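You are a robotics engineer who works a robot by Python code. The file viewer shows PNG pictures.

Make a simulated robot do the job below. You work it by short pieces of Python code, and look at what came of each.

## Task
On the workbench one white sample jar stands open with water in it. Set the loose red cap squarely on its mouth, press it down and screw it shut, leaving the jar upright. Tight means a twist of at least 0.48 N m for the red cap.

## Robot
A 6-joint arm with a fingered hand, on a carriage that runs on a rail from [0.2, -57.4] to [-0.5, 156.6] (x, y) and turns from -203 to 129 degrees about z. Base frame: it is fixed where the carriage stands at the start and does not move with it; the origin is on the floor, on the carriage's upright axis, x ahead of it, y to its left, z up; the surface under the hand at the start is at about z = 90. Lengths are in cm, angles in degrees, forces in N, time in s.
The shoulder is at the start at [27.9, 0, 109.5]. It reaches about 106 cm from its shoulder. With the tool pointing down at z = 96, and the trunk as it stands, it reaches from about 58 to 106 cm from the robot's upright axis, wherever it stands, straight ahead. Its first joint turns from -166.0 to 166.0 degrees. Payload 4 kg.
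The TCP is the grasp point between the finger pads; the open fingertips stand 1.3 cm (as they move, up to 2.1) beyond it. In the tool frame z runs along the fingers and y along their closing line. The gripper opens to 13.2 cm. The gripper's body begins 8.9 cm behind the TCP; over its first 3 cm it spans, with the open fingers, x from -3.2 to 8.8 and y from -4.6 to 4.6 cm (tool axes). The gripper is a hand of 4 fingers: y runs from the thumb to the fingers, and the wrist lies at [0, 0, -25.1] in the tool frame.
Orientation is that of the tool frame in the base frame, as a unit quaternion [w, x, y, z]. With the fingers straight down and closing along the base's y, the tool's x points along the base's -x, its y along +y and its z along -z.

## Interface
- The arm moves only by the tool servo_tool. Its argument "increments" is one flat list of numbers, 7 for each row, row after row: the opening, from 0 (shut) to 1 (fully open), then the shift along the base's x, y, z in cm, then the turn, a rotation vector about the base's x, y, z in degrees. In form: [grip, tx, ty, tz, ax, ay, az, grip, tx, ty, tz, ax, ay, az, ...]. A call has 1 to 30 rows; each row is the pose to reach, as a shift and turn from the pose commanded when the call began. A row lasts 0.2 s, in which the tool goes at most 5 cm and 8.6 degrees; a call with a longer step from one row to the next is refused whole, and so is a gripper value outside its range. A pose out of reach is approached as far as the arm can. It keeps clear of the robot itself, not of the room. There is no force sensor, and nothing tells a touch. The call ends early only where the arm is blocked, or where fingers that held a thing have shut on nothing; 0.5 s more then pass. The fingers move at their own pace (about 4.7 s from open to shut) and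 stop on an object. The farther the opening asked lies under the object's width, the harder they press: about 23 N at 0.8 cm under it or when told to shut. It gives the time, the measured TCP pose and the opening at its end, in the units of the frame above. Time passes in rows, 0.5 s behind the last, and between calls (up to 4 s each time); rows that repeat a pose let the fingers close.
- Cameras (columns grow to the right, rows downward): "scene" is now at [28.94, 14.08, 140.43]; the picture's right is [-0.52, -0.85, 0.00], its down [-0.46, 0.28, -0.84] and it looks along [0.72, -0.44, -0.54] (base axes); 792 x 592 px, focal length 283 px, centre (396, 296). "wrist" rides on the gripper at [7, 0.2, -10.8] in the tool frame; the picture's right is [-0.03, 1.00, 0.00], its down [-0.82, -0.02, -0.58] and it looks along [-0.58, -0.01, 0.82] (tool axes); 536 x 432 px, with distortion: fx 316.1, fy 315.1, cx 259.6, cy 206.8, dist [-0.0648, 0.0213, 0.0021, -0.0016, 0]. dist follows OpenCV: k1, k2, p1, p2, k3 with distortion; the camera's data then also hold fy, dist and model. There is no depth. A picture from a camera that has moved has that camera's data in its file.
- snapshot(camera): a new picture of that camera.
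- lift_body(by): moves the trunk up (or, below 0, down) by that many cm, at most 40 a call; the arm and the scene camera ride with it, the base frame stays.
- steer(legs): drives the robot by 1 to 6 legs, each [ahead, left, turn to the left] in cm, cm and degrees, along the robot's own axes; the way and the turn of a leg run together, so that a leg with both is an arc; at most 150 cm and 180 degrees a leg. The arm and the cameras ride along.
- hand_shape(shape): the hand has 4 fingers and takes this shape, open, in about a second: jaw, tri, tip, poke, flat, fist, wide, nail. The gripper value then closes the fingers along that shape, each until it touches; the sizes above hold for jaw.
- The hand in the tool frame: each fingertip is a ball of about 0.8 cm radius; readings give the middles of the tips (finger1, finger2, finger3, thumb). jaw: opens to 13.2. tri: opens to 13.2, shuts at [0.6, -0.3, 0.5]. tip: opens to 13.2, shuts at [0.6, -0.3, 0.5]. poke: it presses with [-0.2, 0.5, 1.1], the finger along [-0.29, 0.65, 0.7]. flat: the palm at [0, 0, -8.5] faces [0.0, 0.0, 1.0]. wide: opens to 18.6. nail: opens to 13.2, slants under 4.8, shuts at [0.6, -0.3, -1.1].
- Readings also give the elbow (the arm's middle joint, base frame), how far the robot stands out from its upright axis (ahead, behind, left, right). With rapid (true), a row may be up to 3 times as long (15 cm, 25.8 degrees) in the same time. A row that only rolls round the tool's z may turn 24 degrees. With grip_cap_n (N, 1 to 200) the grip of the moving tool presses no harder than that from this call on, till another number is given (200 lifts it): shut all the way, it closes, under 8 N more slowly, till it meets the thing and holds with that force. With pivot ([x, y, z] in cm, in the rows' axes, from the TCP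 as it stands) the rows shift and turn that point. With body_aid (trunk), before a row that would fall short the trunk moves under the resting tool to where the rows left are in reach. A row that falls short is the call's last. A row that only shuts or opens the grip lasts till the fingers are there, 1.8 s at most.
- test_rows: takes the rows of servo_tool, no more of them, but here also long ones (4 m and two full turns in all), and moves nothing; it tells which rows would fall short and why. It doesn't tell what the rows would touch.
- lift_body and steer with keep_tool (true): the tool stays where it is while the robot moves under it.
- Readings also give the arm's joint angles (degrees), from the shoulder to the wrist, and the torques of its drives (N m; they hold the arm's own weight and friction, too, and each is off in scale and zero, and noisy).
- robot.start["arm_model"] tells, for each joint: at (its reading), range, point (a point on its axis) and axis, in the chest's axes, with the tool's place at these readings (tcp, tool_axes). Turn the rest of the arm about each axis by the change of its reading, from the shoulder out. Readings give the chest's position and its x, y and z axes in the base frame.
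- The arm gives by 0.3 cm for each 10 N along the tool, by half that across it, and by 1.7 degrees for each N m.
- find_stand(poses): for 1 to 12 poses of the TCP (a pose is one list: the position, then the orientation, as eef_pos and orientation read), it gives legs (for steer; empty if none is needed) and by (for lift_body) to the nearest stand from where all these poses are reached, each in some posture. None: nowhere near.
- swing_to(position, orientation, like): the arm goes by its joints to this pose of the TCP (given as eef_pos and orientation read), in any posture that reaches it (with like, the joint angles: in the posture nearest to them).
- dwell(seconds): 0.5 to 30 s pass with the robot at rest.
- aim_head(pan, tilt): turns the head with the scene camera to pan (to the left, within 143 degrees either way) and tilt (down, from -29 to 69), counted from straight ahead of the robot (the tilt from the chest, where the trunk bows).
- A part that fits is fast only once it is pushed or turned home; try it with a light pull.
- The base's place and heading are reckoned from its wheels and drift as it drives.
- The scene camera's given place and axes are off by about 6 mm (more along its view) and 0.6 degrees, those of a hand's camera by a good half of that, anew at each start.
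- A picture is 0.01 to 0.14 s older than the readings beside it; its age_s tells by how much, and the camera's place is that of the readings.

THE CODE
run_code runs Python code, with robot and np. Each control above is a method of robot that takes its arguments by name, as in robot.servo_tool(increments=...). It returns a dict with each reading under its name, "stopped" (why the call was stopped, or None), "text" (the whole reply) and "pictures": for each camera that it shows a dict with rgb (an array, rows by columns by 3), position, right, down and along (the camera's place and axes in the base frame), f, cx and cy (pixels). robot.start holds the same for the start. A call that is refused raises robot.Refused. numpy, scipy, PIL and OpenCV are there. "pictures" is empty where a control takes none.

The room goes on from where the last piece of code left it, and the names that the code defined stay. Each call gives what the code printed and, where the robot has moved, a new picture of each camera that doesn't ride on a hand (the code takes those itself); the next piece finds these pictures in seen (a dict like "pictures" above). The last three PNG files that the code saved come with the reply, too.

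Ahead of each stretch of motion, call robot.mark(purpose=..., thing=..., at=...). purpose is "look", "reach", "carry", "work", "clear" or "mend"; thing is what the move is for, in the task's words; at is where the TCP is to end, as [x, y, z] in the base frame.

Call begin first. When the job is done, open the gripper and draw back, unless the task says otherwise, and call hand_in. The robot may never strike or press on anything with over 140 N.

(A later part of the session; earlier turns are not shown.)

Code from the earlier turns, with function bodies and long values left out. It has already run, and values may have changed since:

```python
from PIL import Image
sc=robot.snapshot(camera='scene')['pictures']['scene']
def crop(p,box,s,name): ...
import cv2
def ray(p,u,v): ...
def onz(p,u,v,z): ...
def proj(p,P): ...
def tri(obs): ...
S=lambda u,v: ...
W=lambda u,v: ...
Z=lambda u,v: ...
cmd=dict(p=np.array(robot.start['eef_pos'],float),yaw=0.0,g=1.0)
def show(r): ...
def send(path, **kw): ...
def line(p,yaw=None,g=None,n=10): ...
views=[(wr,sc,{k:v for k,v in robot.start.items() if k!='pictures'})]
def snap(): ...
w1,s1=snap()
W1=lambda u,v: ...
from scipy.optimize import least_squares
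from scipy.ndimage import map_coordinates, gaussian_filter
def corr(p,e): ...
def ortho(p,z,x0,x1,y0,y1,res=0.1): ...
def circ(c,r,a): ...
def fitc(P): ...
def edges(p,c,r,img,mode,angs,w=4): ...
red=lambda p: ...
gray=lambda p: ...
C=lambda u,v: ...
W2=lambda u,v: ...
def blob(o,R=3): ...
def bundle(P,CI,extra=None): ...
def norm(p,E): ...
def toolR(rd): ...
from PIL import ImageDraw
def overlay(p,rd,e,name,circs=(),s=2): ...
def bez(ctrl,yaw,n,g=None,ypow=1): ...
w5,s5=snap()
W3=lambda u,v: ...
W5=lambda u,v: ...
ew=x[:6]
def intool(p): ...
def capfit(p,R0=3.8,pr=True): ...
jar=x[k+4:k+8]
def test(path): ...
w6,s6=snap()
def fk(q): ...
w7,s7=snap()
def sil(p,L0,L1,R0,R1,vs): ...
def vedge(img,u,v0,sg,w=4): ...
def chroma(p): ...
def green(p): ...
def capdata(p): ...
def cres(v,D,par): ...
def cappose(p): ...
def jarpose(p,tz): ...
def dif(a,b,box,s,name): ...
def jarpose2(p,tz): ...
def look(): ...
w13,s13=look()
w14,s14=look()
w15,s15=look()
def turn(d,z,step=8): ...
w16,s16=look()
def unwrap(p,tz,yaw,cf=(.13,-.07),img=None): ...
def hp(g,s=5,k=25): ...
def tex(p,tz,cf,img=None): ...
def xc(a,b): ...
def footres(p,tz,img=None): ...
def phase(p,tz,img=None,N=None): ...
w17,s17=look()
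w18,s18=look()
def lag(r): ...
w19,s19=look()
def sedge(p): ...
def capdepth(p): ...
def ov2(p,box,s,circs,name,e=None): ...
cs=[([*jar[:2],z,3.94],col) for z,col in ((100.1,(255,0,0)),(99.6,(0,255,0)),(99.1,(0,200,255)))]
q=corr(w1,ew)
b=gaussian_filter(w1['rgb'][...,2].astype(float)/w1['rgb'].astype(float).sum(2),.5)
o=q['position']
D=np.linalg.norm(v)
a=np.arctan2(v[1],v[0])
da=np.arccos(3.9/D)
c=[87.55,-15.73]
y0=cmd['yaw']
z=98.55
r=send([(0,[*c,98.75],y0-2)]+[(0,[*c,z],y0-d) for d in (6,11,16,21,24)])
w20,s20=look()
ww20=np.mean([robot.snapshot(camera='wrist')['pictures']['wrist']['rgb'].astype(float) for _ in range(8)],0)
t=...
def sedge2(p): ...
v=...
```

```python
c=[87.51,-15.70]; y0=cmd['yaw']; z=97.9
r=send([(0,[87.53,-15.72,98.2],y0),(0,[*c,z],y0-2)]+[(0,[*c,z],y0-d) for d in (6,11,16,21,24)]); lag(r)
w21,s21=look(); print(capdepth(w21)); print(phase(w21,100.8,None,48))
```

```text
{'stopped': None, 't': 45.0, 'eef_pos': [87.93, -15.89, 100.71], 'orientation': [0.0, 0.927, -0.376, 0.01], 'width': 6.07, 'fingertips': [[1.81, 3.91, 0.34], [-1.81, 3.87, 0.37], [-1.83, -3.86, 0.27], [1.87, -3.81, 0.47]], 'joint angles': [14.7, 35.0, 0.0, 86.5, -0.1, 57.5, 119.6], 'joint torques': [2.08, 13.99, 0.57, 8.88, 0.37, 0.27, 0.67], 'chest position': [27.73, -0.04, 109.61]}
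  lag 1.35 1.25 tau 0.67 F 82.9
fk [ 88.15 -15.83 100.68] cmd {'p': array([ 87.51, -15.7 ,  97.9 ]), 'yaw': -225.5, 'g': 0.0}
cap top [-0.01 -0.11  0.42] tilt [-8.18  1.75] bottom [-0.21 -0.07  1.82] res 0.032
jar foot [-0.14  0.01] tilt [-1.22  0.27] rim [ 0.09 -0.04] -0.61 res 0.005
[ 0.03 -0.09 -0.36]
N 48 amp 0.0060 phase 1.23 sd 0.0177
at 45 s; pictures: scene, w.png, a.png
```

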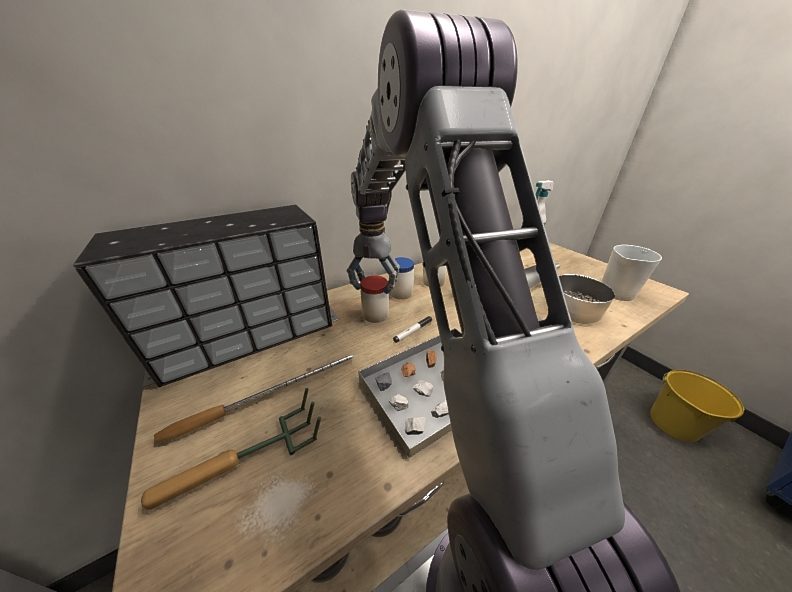

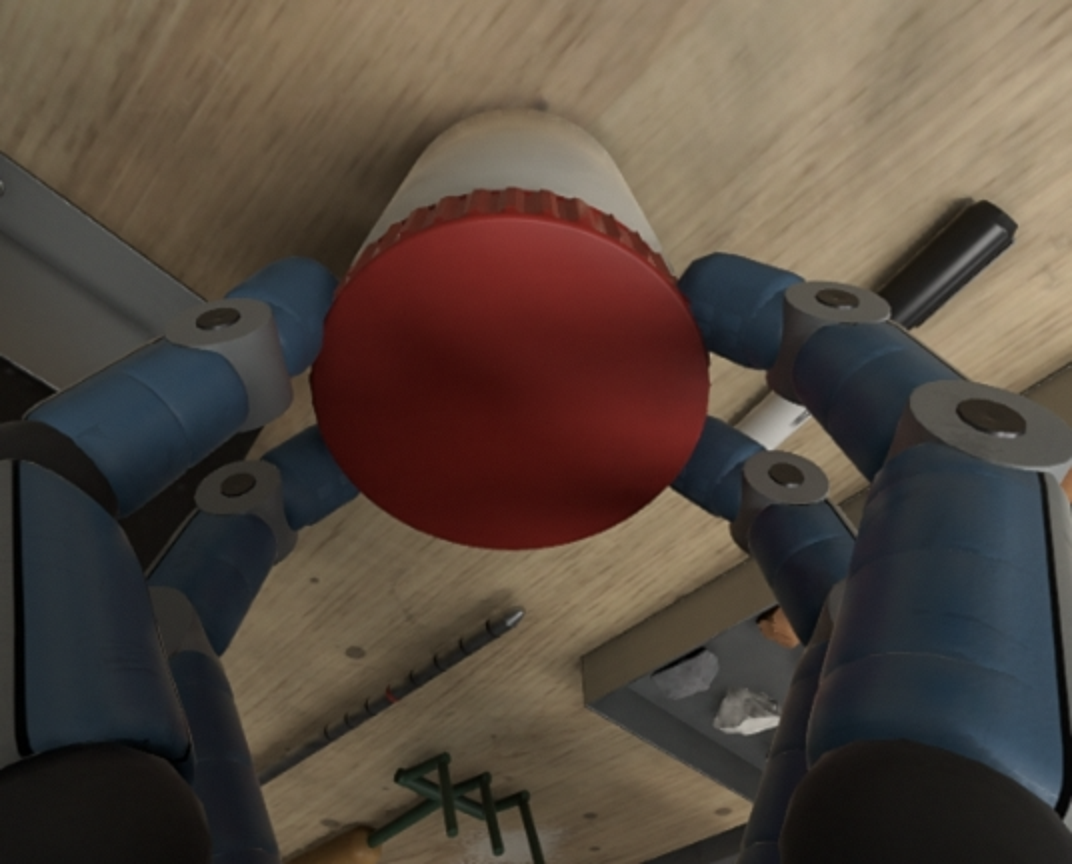

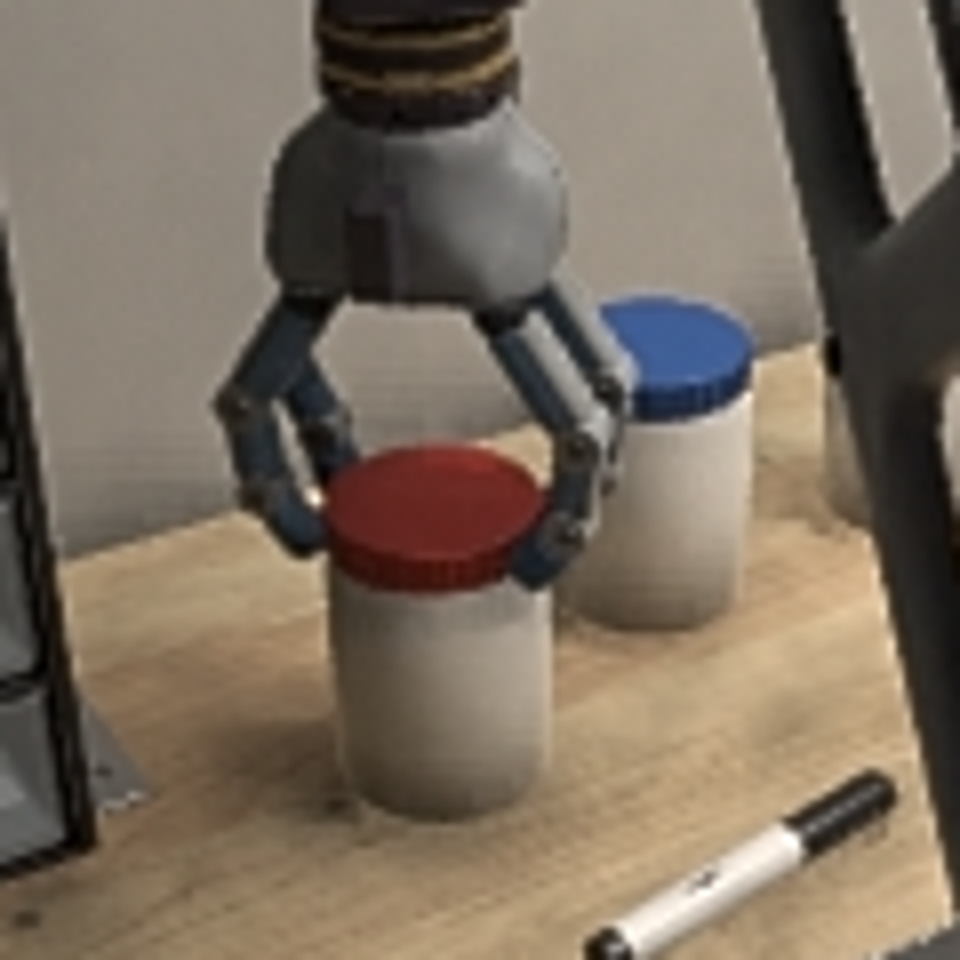

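```python
res=.04; X0,X1,Y0,Y1=72,104,-32,0
def tablemask(p):
    a=p['rgb'].astype(float)+1; rg=a[...,0]/a[...,1]; gb=a[...,1]/a[...,2]
    m=((gaussian_filter(rg,1)>1.08)&(gaussian_filter(rg,1)<1.35)&(gaussian_filter(gb,1)>1.19)&(a.mean(2)>45)).astype(np.uint8)
    cv2.fillPoly(m,[np.array([[215,50],[258,40],[300,50],[345,125],[536,125],[536,432],[0,432],[0,125],[170,125]])],0)
    return cv2.erode(m,np.ones((7,7),np.uint8))
def orth2(p):
    q=corr(p,ew); m=tablemask(p); g=np.log(p['rgb'].astype(np.float32).mean(2)+1)
    q2=dict(q); q2['rgb']=g; G=ortho(q2,90.28,X0,X1,Y0,Y1,res); q2['rgb']=m.astype(np.float32); M=(ortho(q2,90.28,X0,X1,Y0,Y1,res)>.9).astype(np.float32)
    H=gaussian_filter(G,1.5)-gaussian_filter(G*M,10)/(gaussian_filter(M,10)+1e-6); return (H*M).astype(np.float32),M
def footpts(p,yaw):
    q=corr(p,ew); b=gaussian_filter(p['rgb'][...,2].astype(float),.6); cf=np.array([87.7,-15.8])
    for w in (8,2.5):
        E=edges(q,[*cf,90.5],3.94,b,'fall',180+yaw+np.arange(-48,49,2.),w); Q=np.array([onz(q,*e,90.5) for e in E])[:,:2]
        cf=least_squares(lambda c:np.linalg.norm(Q-c,axis=1)-3.94,cf,loss='soft_l1',f_scale=.01).x
    return Q,cf
def rel(pa,ya,pb,yb):
    A_,MA=orth2(pa);B_,MB=orth2(pb); src=[];dst=[]; h=20;s=12
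    for i in range(h+s,A_.shape[0]-h-s,10):
        for j in range(h+s,A_.shape[1]-h-s,10):
            if MB[i-h:i+h,j-h:j+h].mean()<.95 or MA[i-h:i+h,j-h:j+h].mean()<.95: continue
            R=cv2.matchTemplate(A_[i-h-s:i+h+s,j-h-s:j+h+s],B_[i-h:i+h,j-h:j+h],cv2.TM_CCOEFF_NORMED)
            R2=cv2.resize(R,None,fx=8,fy=8,interpolation=cv2.INTER_CUBIC); k=np.unravel_index(R2.argmax(),R2.shape)
            if R2.max()>.8: src.append([i,j]); dst.append([i+(k[0]+.5)/8-.5-s,j+(k[1]+.5)/8-.5-s])
    src=np.array(src)*res+[X0,Y0]; dst=np.array(dst)*res+[X0,Y0]
    M,inl=cv2.estimateAffinePartial2D(src,dst,ransacReprojThreshold=.04)
    Qa,ca=footpts(pa,ya); Qb,cb=footpts(pb,yb); Qb=Qb@M[:,:2].T+M[:,2]
    cb2=least_squares(lambda c:np.linalg.norm(Qb-c,axis=1)-3.94,cb,loss='soft_l1',f_scale=.01).x
    print(len(src),int(inl.sum()),'foot',ca,'moved',np.round(cb2-ca,3))
rel(w6,62,w7,62); rel(w7,62,w13,62); rel(w13,62,w16,90); rel(w16,90,w17,85); rel(w15,-186,w18,-155.5); rel(w18,-155.5,w19,-177); rel(w19,-177,w20,-201); rel(w20,-201,w21,-225)
```

```text
693 635 foot [ 87.73 -15.94] moved [0.01 0.01]
663 607 foot [ 87.67 -15.97] moved [0.03 0.04]
163 140 foot [ 87.7  -15.96] moved [ 0.14 -0.01]
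489 468 foot [ 87.82 -15.96] moved [ 0.06 -0.01]
66 55 foot [ 87.89 -15.75] moved [-0.02 -0.17]
142 133 foot [ 87.71 -15.66] moved [0.01 0.09]
72 66 foot [ 87.78 -15.74] moved [ 0.01 -0.02]
139 127 foot [ 87.91 -15.74] moved [ 0.09 -0.02]
at 45 s; pictures: none, as the robot has not moved
```

```python
y0=cmd['yaw']; c=[87.82,-15.80]
robot.mark(purpose='work',thing='red cap',at=[*c,101.65])
r=send([(0,[87.58,-15.72,98.7],y0),(0,[87.70,-15.76,99.9],y0),(0,[87.80,-15.79,100.85],y0),(0,[*c,101.35],y0),(0,[*c,101.65],y0)]); lag(r)
w22,s22=look(); print(capdepth(w22))
for p in (s21,s22):
    v=sedge(p); print(v,v[[0,1,4]]-v[2:4].mean())
dif(s21,s22,(340,230,420,335),8,'d.png')
```

```text
{'stopped': None, 't': 46.3, 'eef_pos': [87.91, -15.67, 101.59], 'orientation': [-0.001, 0.923, -0.386, -0.001], 'width': 6.12, 'fingertips': [[1.73, 3.94, 0.43], [-1.81, 3.95, 0.5], [-1.82, -3.99, 0.33], [1.87, -3.81, 0.47]], 'joint angles': [14.7, 34.8, 0.0, 85.1, 0.2, 60.1, 120.6], 'joint torques': [1.31, -41.11, 0.72, -7.46, -0.07, -0.1, -0.05], 'chest position': [27.94, 0.01, 109.55]}
  lag 0.11 0.1 tau -0.05 F -6.0
fk [ 88.07 -15.69 101.73] cmd {'p': array([ 87.82, -15.8 , 101.65]), 'yaw': -225.5, 'g': 0.0}
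cap top [ 0.12 -0.07 -0.4 ] tilt [-0.53  0.44] bottom [ 0.11 -0.06  1.  ] res 0.007
jar foot [-0.03 -0.11] tilt [-0.76 -0.47] rim [ 0.11 -0.02] 0.27 res 0.011
[ 0.12 -0.04 -0.43]
[275.27 293.59 256.68 272.41 322.43] [10.72 29.04 57.89]
[273.51 291.76 256.54 272.08 323.7 ] [ 9.2  27.45 59.39]
at 46 s; pictures: scene, w.png, a.png, d.png
```

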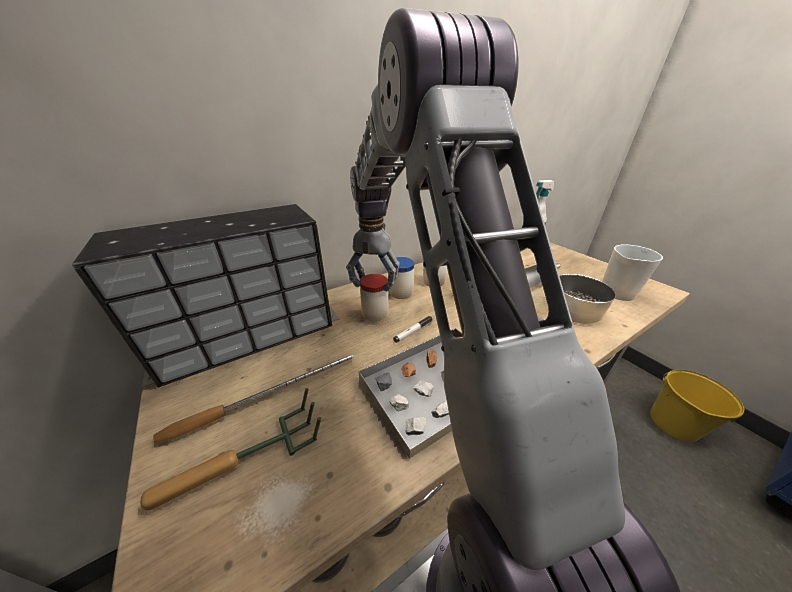

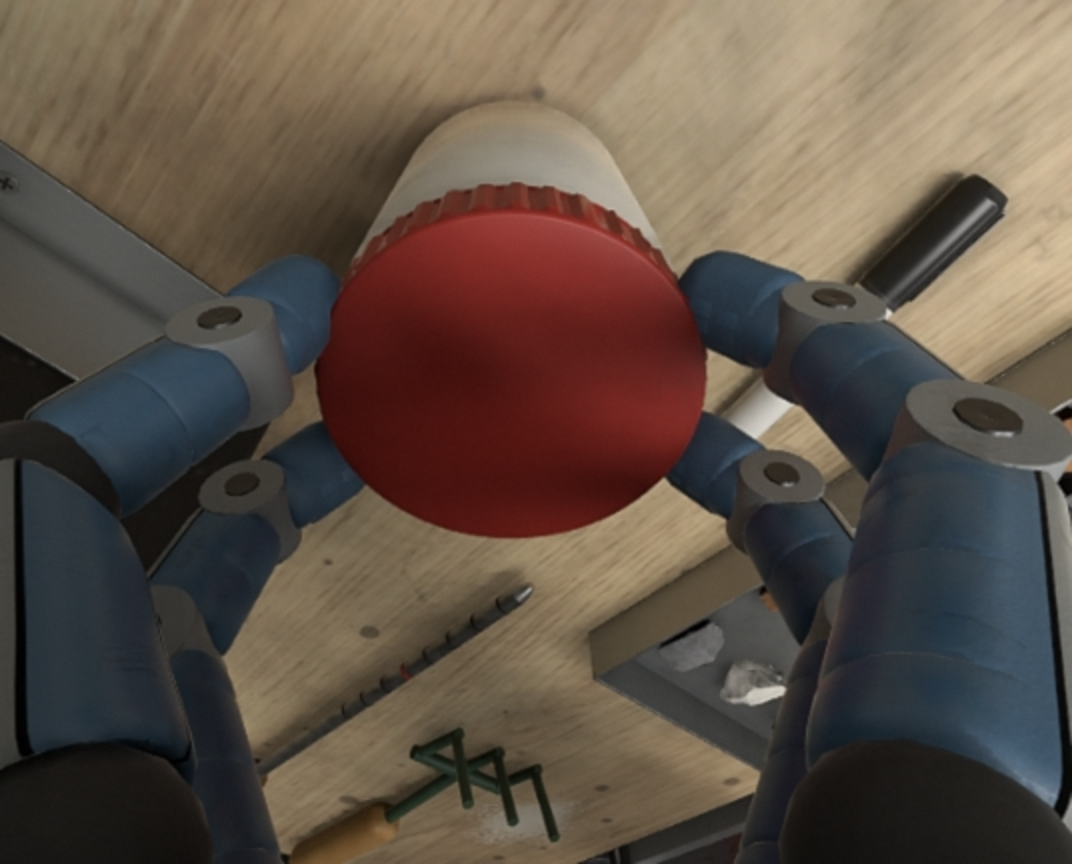

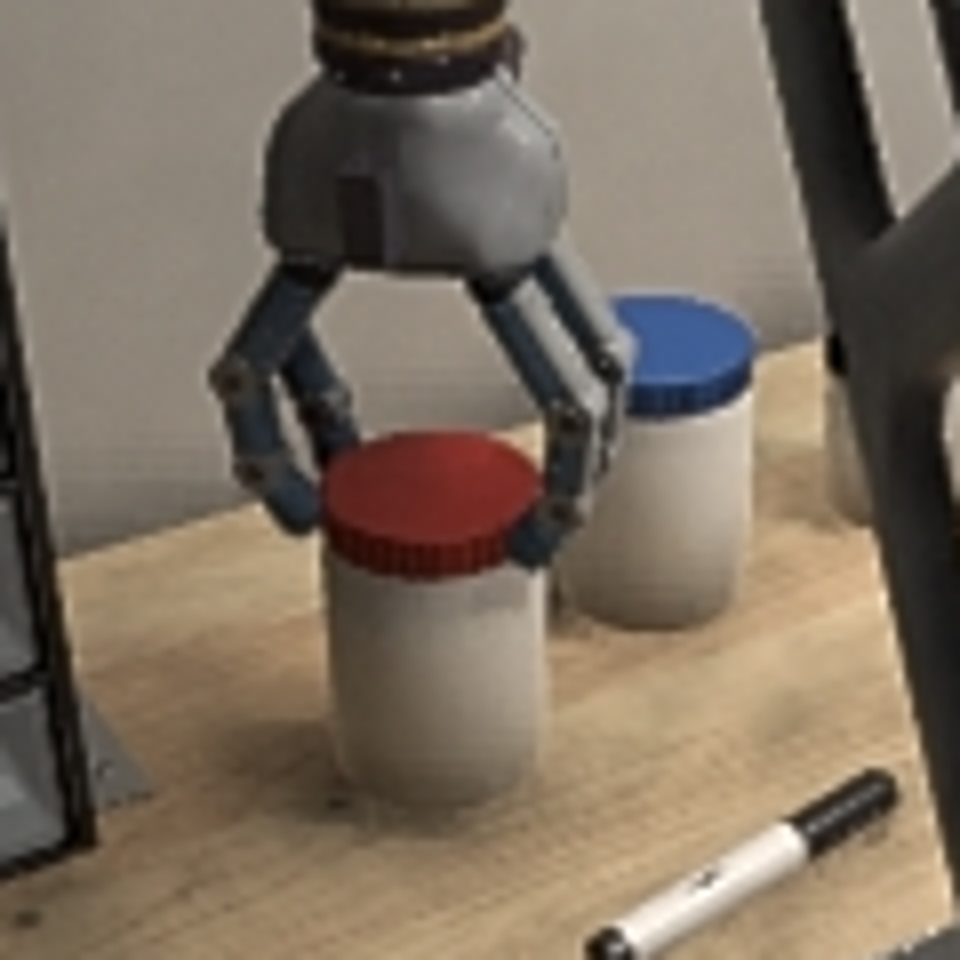

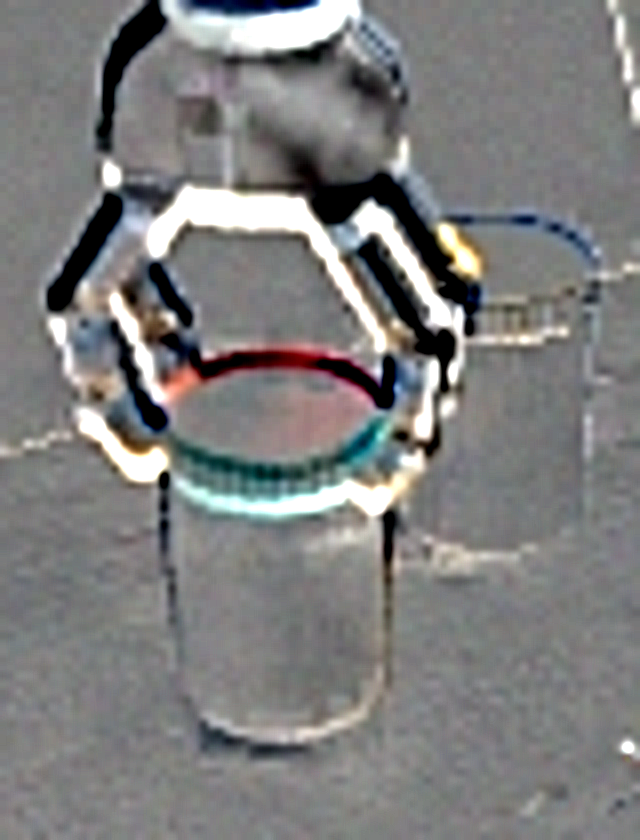

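```python
y0=cmd['yaw']; c=[87.80,-15.83]
robot.mark(purpose='carry',thing='white sample jar',at=[*c,100.95])
r=send([(0,[*c,101.4],y0),(0,[*c,101.1],y0),(0,[*c,100.95],y0)]); lag(r)
robot.mark(purpose='clear',thing='red cap',at=[78,-15,117])
p0=cmd['p'].copy()
path=[(0.72,p0,y0)]+[(min(1,.72+.03*(i+1)),p,y) for i,(g,p,y) in enumerate(bez([[*c,109],[86,-15.7,114],[78,-15,117]],y0,10))]
r=send(path)
w23,s23=snap()
crop(w23,(0,0,536,432),2,'w.png')
ims=[np.array(Image.fromarray(p['rgb']).crop((335,235,455,375)).resize((600,700),Image.BICUBIC)) for p in (sc,s23)]
Image.fromarray(np.hstack(ims)).save('a.png')
v=sedge(s23); print(v[[0,1,4]]-v[2:4].mean(),v)
dif(s1,s23,(120,220,700,540),2,'d.png')
```

```text
{'stopped': None, 't': 47.2, 'eef_pos': [87.91, -15.8, 101.03], 'orientation': [-0.001, 0.923, -0.386, 0.0], 'width': 6.12, 'fingertips': [[1.73, 3.94, 0.43], [-1.81, 3.95, 0.5], [-1.82, -3.99, 0.33], [1.87, -3.81, 0.47]], 'joint angles': [14.8, 35.1, 0.0, 85.5, 0.1, 59.4, 120.6], 'joint torques': [1.14, -37.22, 1.02, -6.7, -0.19, -0.07, -0.01], 'chest position': [27.92, 0.01, 109.56]}
  lag 0.11 0.05 tau -0.01 F 0.3
{'stopped': None, 't': 51.3, 'eef_pos': [78.11, -14.98, 116.89], 'orientation': [-0.001, 0.923, -0.386, 0.0], 'width': 13.15, 'fingertips': [[1.79, 7.4, 0.46], [-1.79, 7.46, 0.53], [-1.74, -7.45, 0.46], [1.83, -7.35, 0.51]], 'joint angles': [16.8, 15.5, 0.0, 91.6, 0.2, 72.9, 118.6], 'joint torques': [1.34, -27.01, 0.82, -7.25, -0.27, 0.07, -0.04], 'chest position': [27.93, 0.01, 109.56]}
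[10.54 29.09 57.96] [274.89 293.44 256.54 272.17 322.32]
at 51 s; pictures: scene, w.png, a.png, d.png
```

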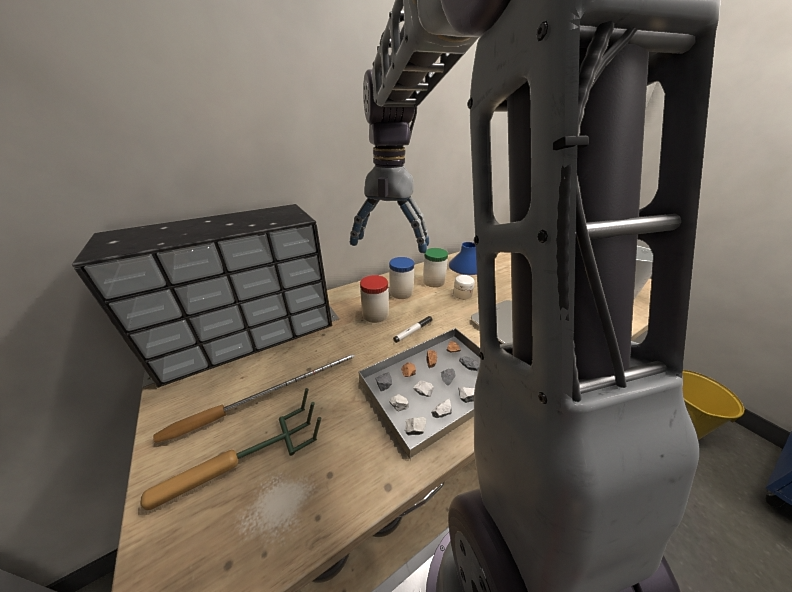

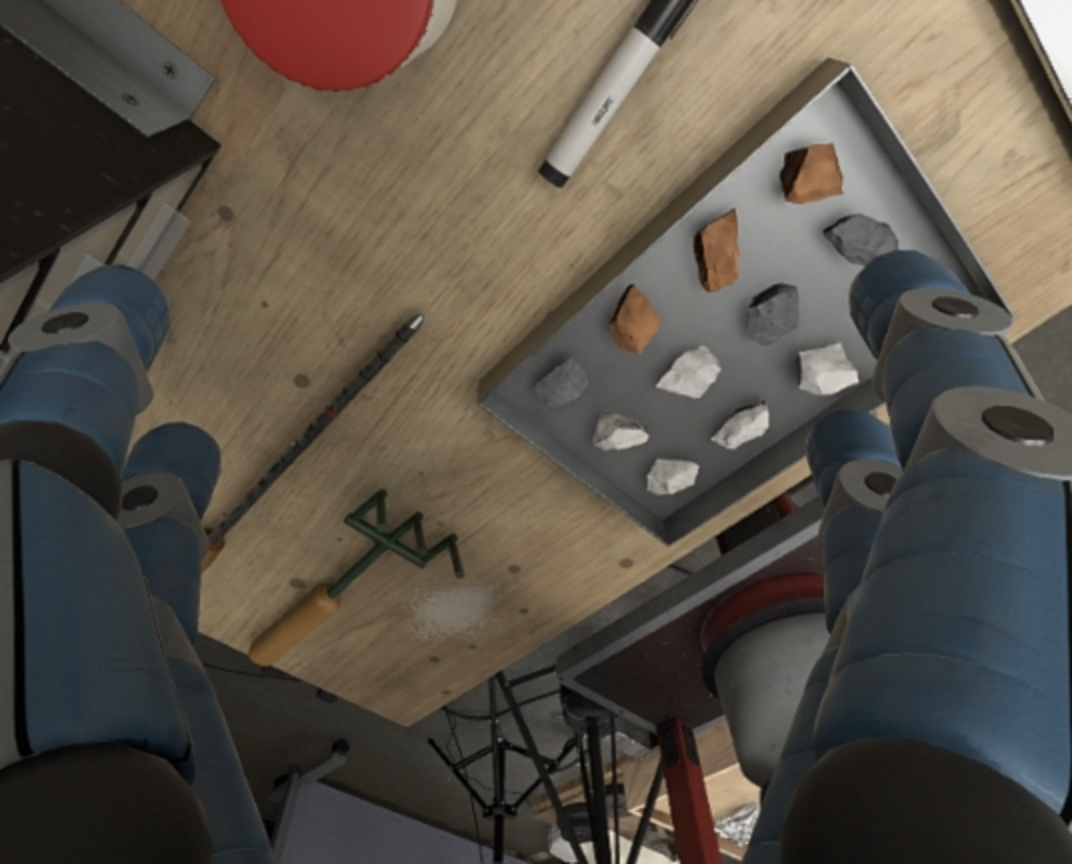

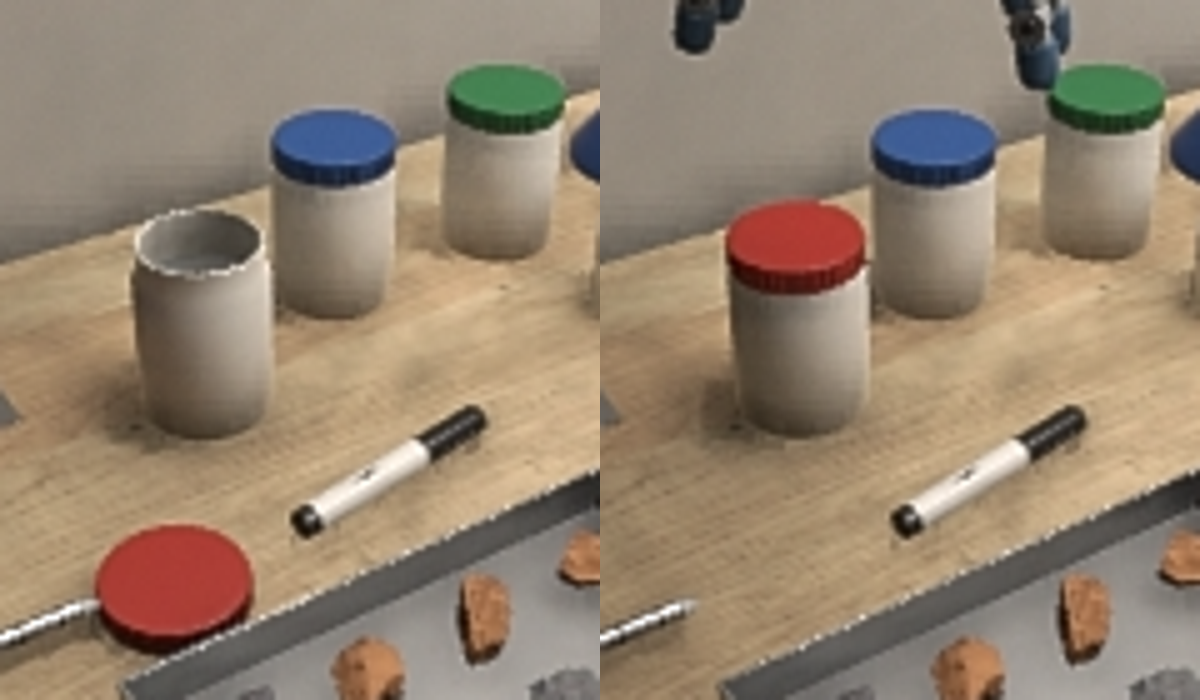

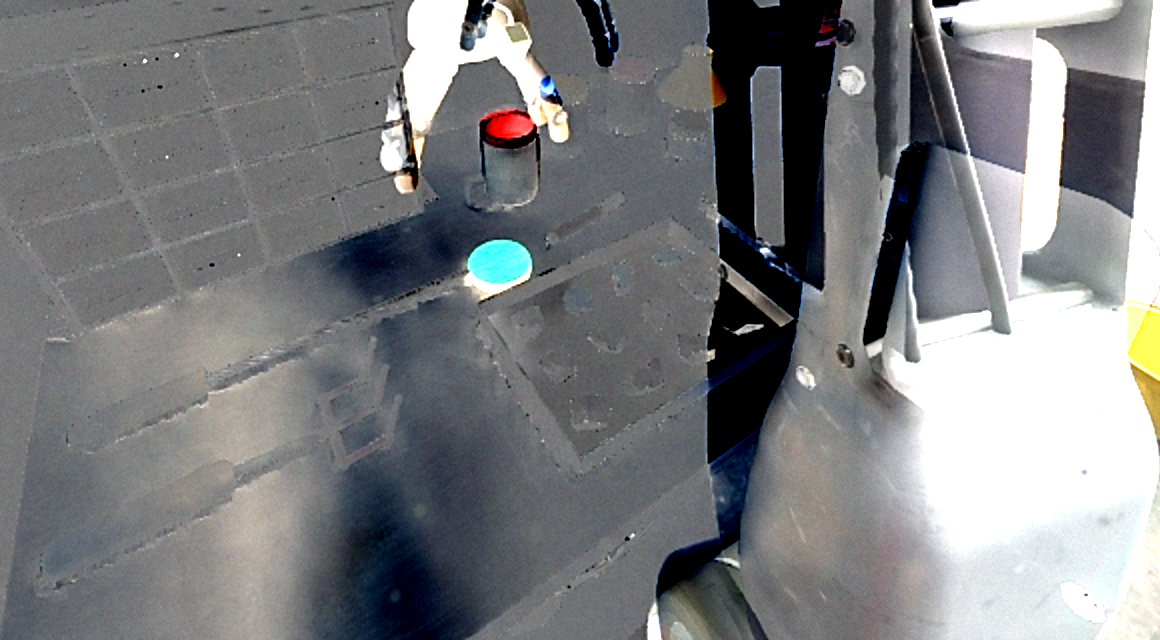

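Request:
hand_in()

```text
Handed in.
```

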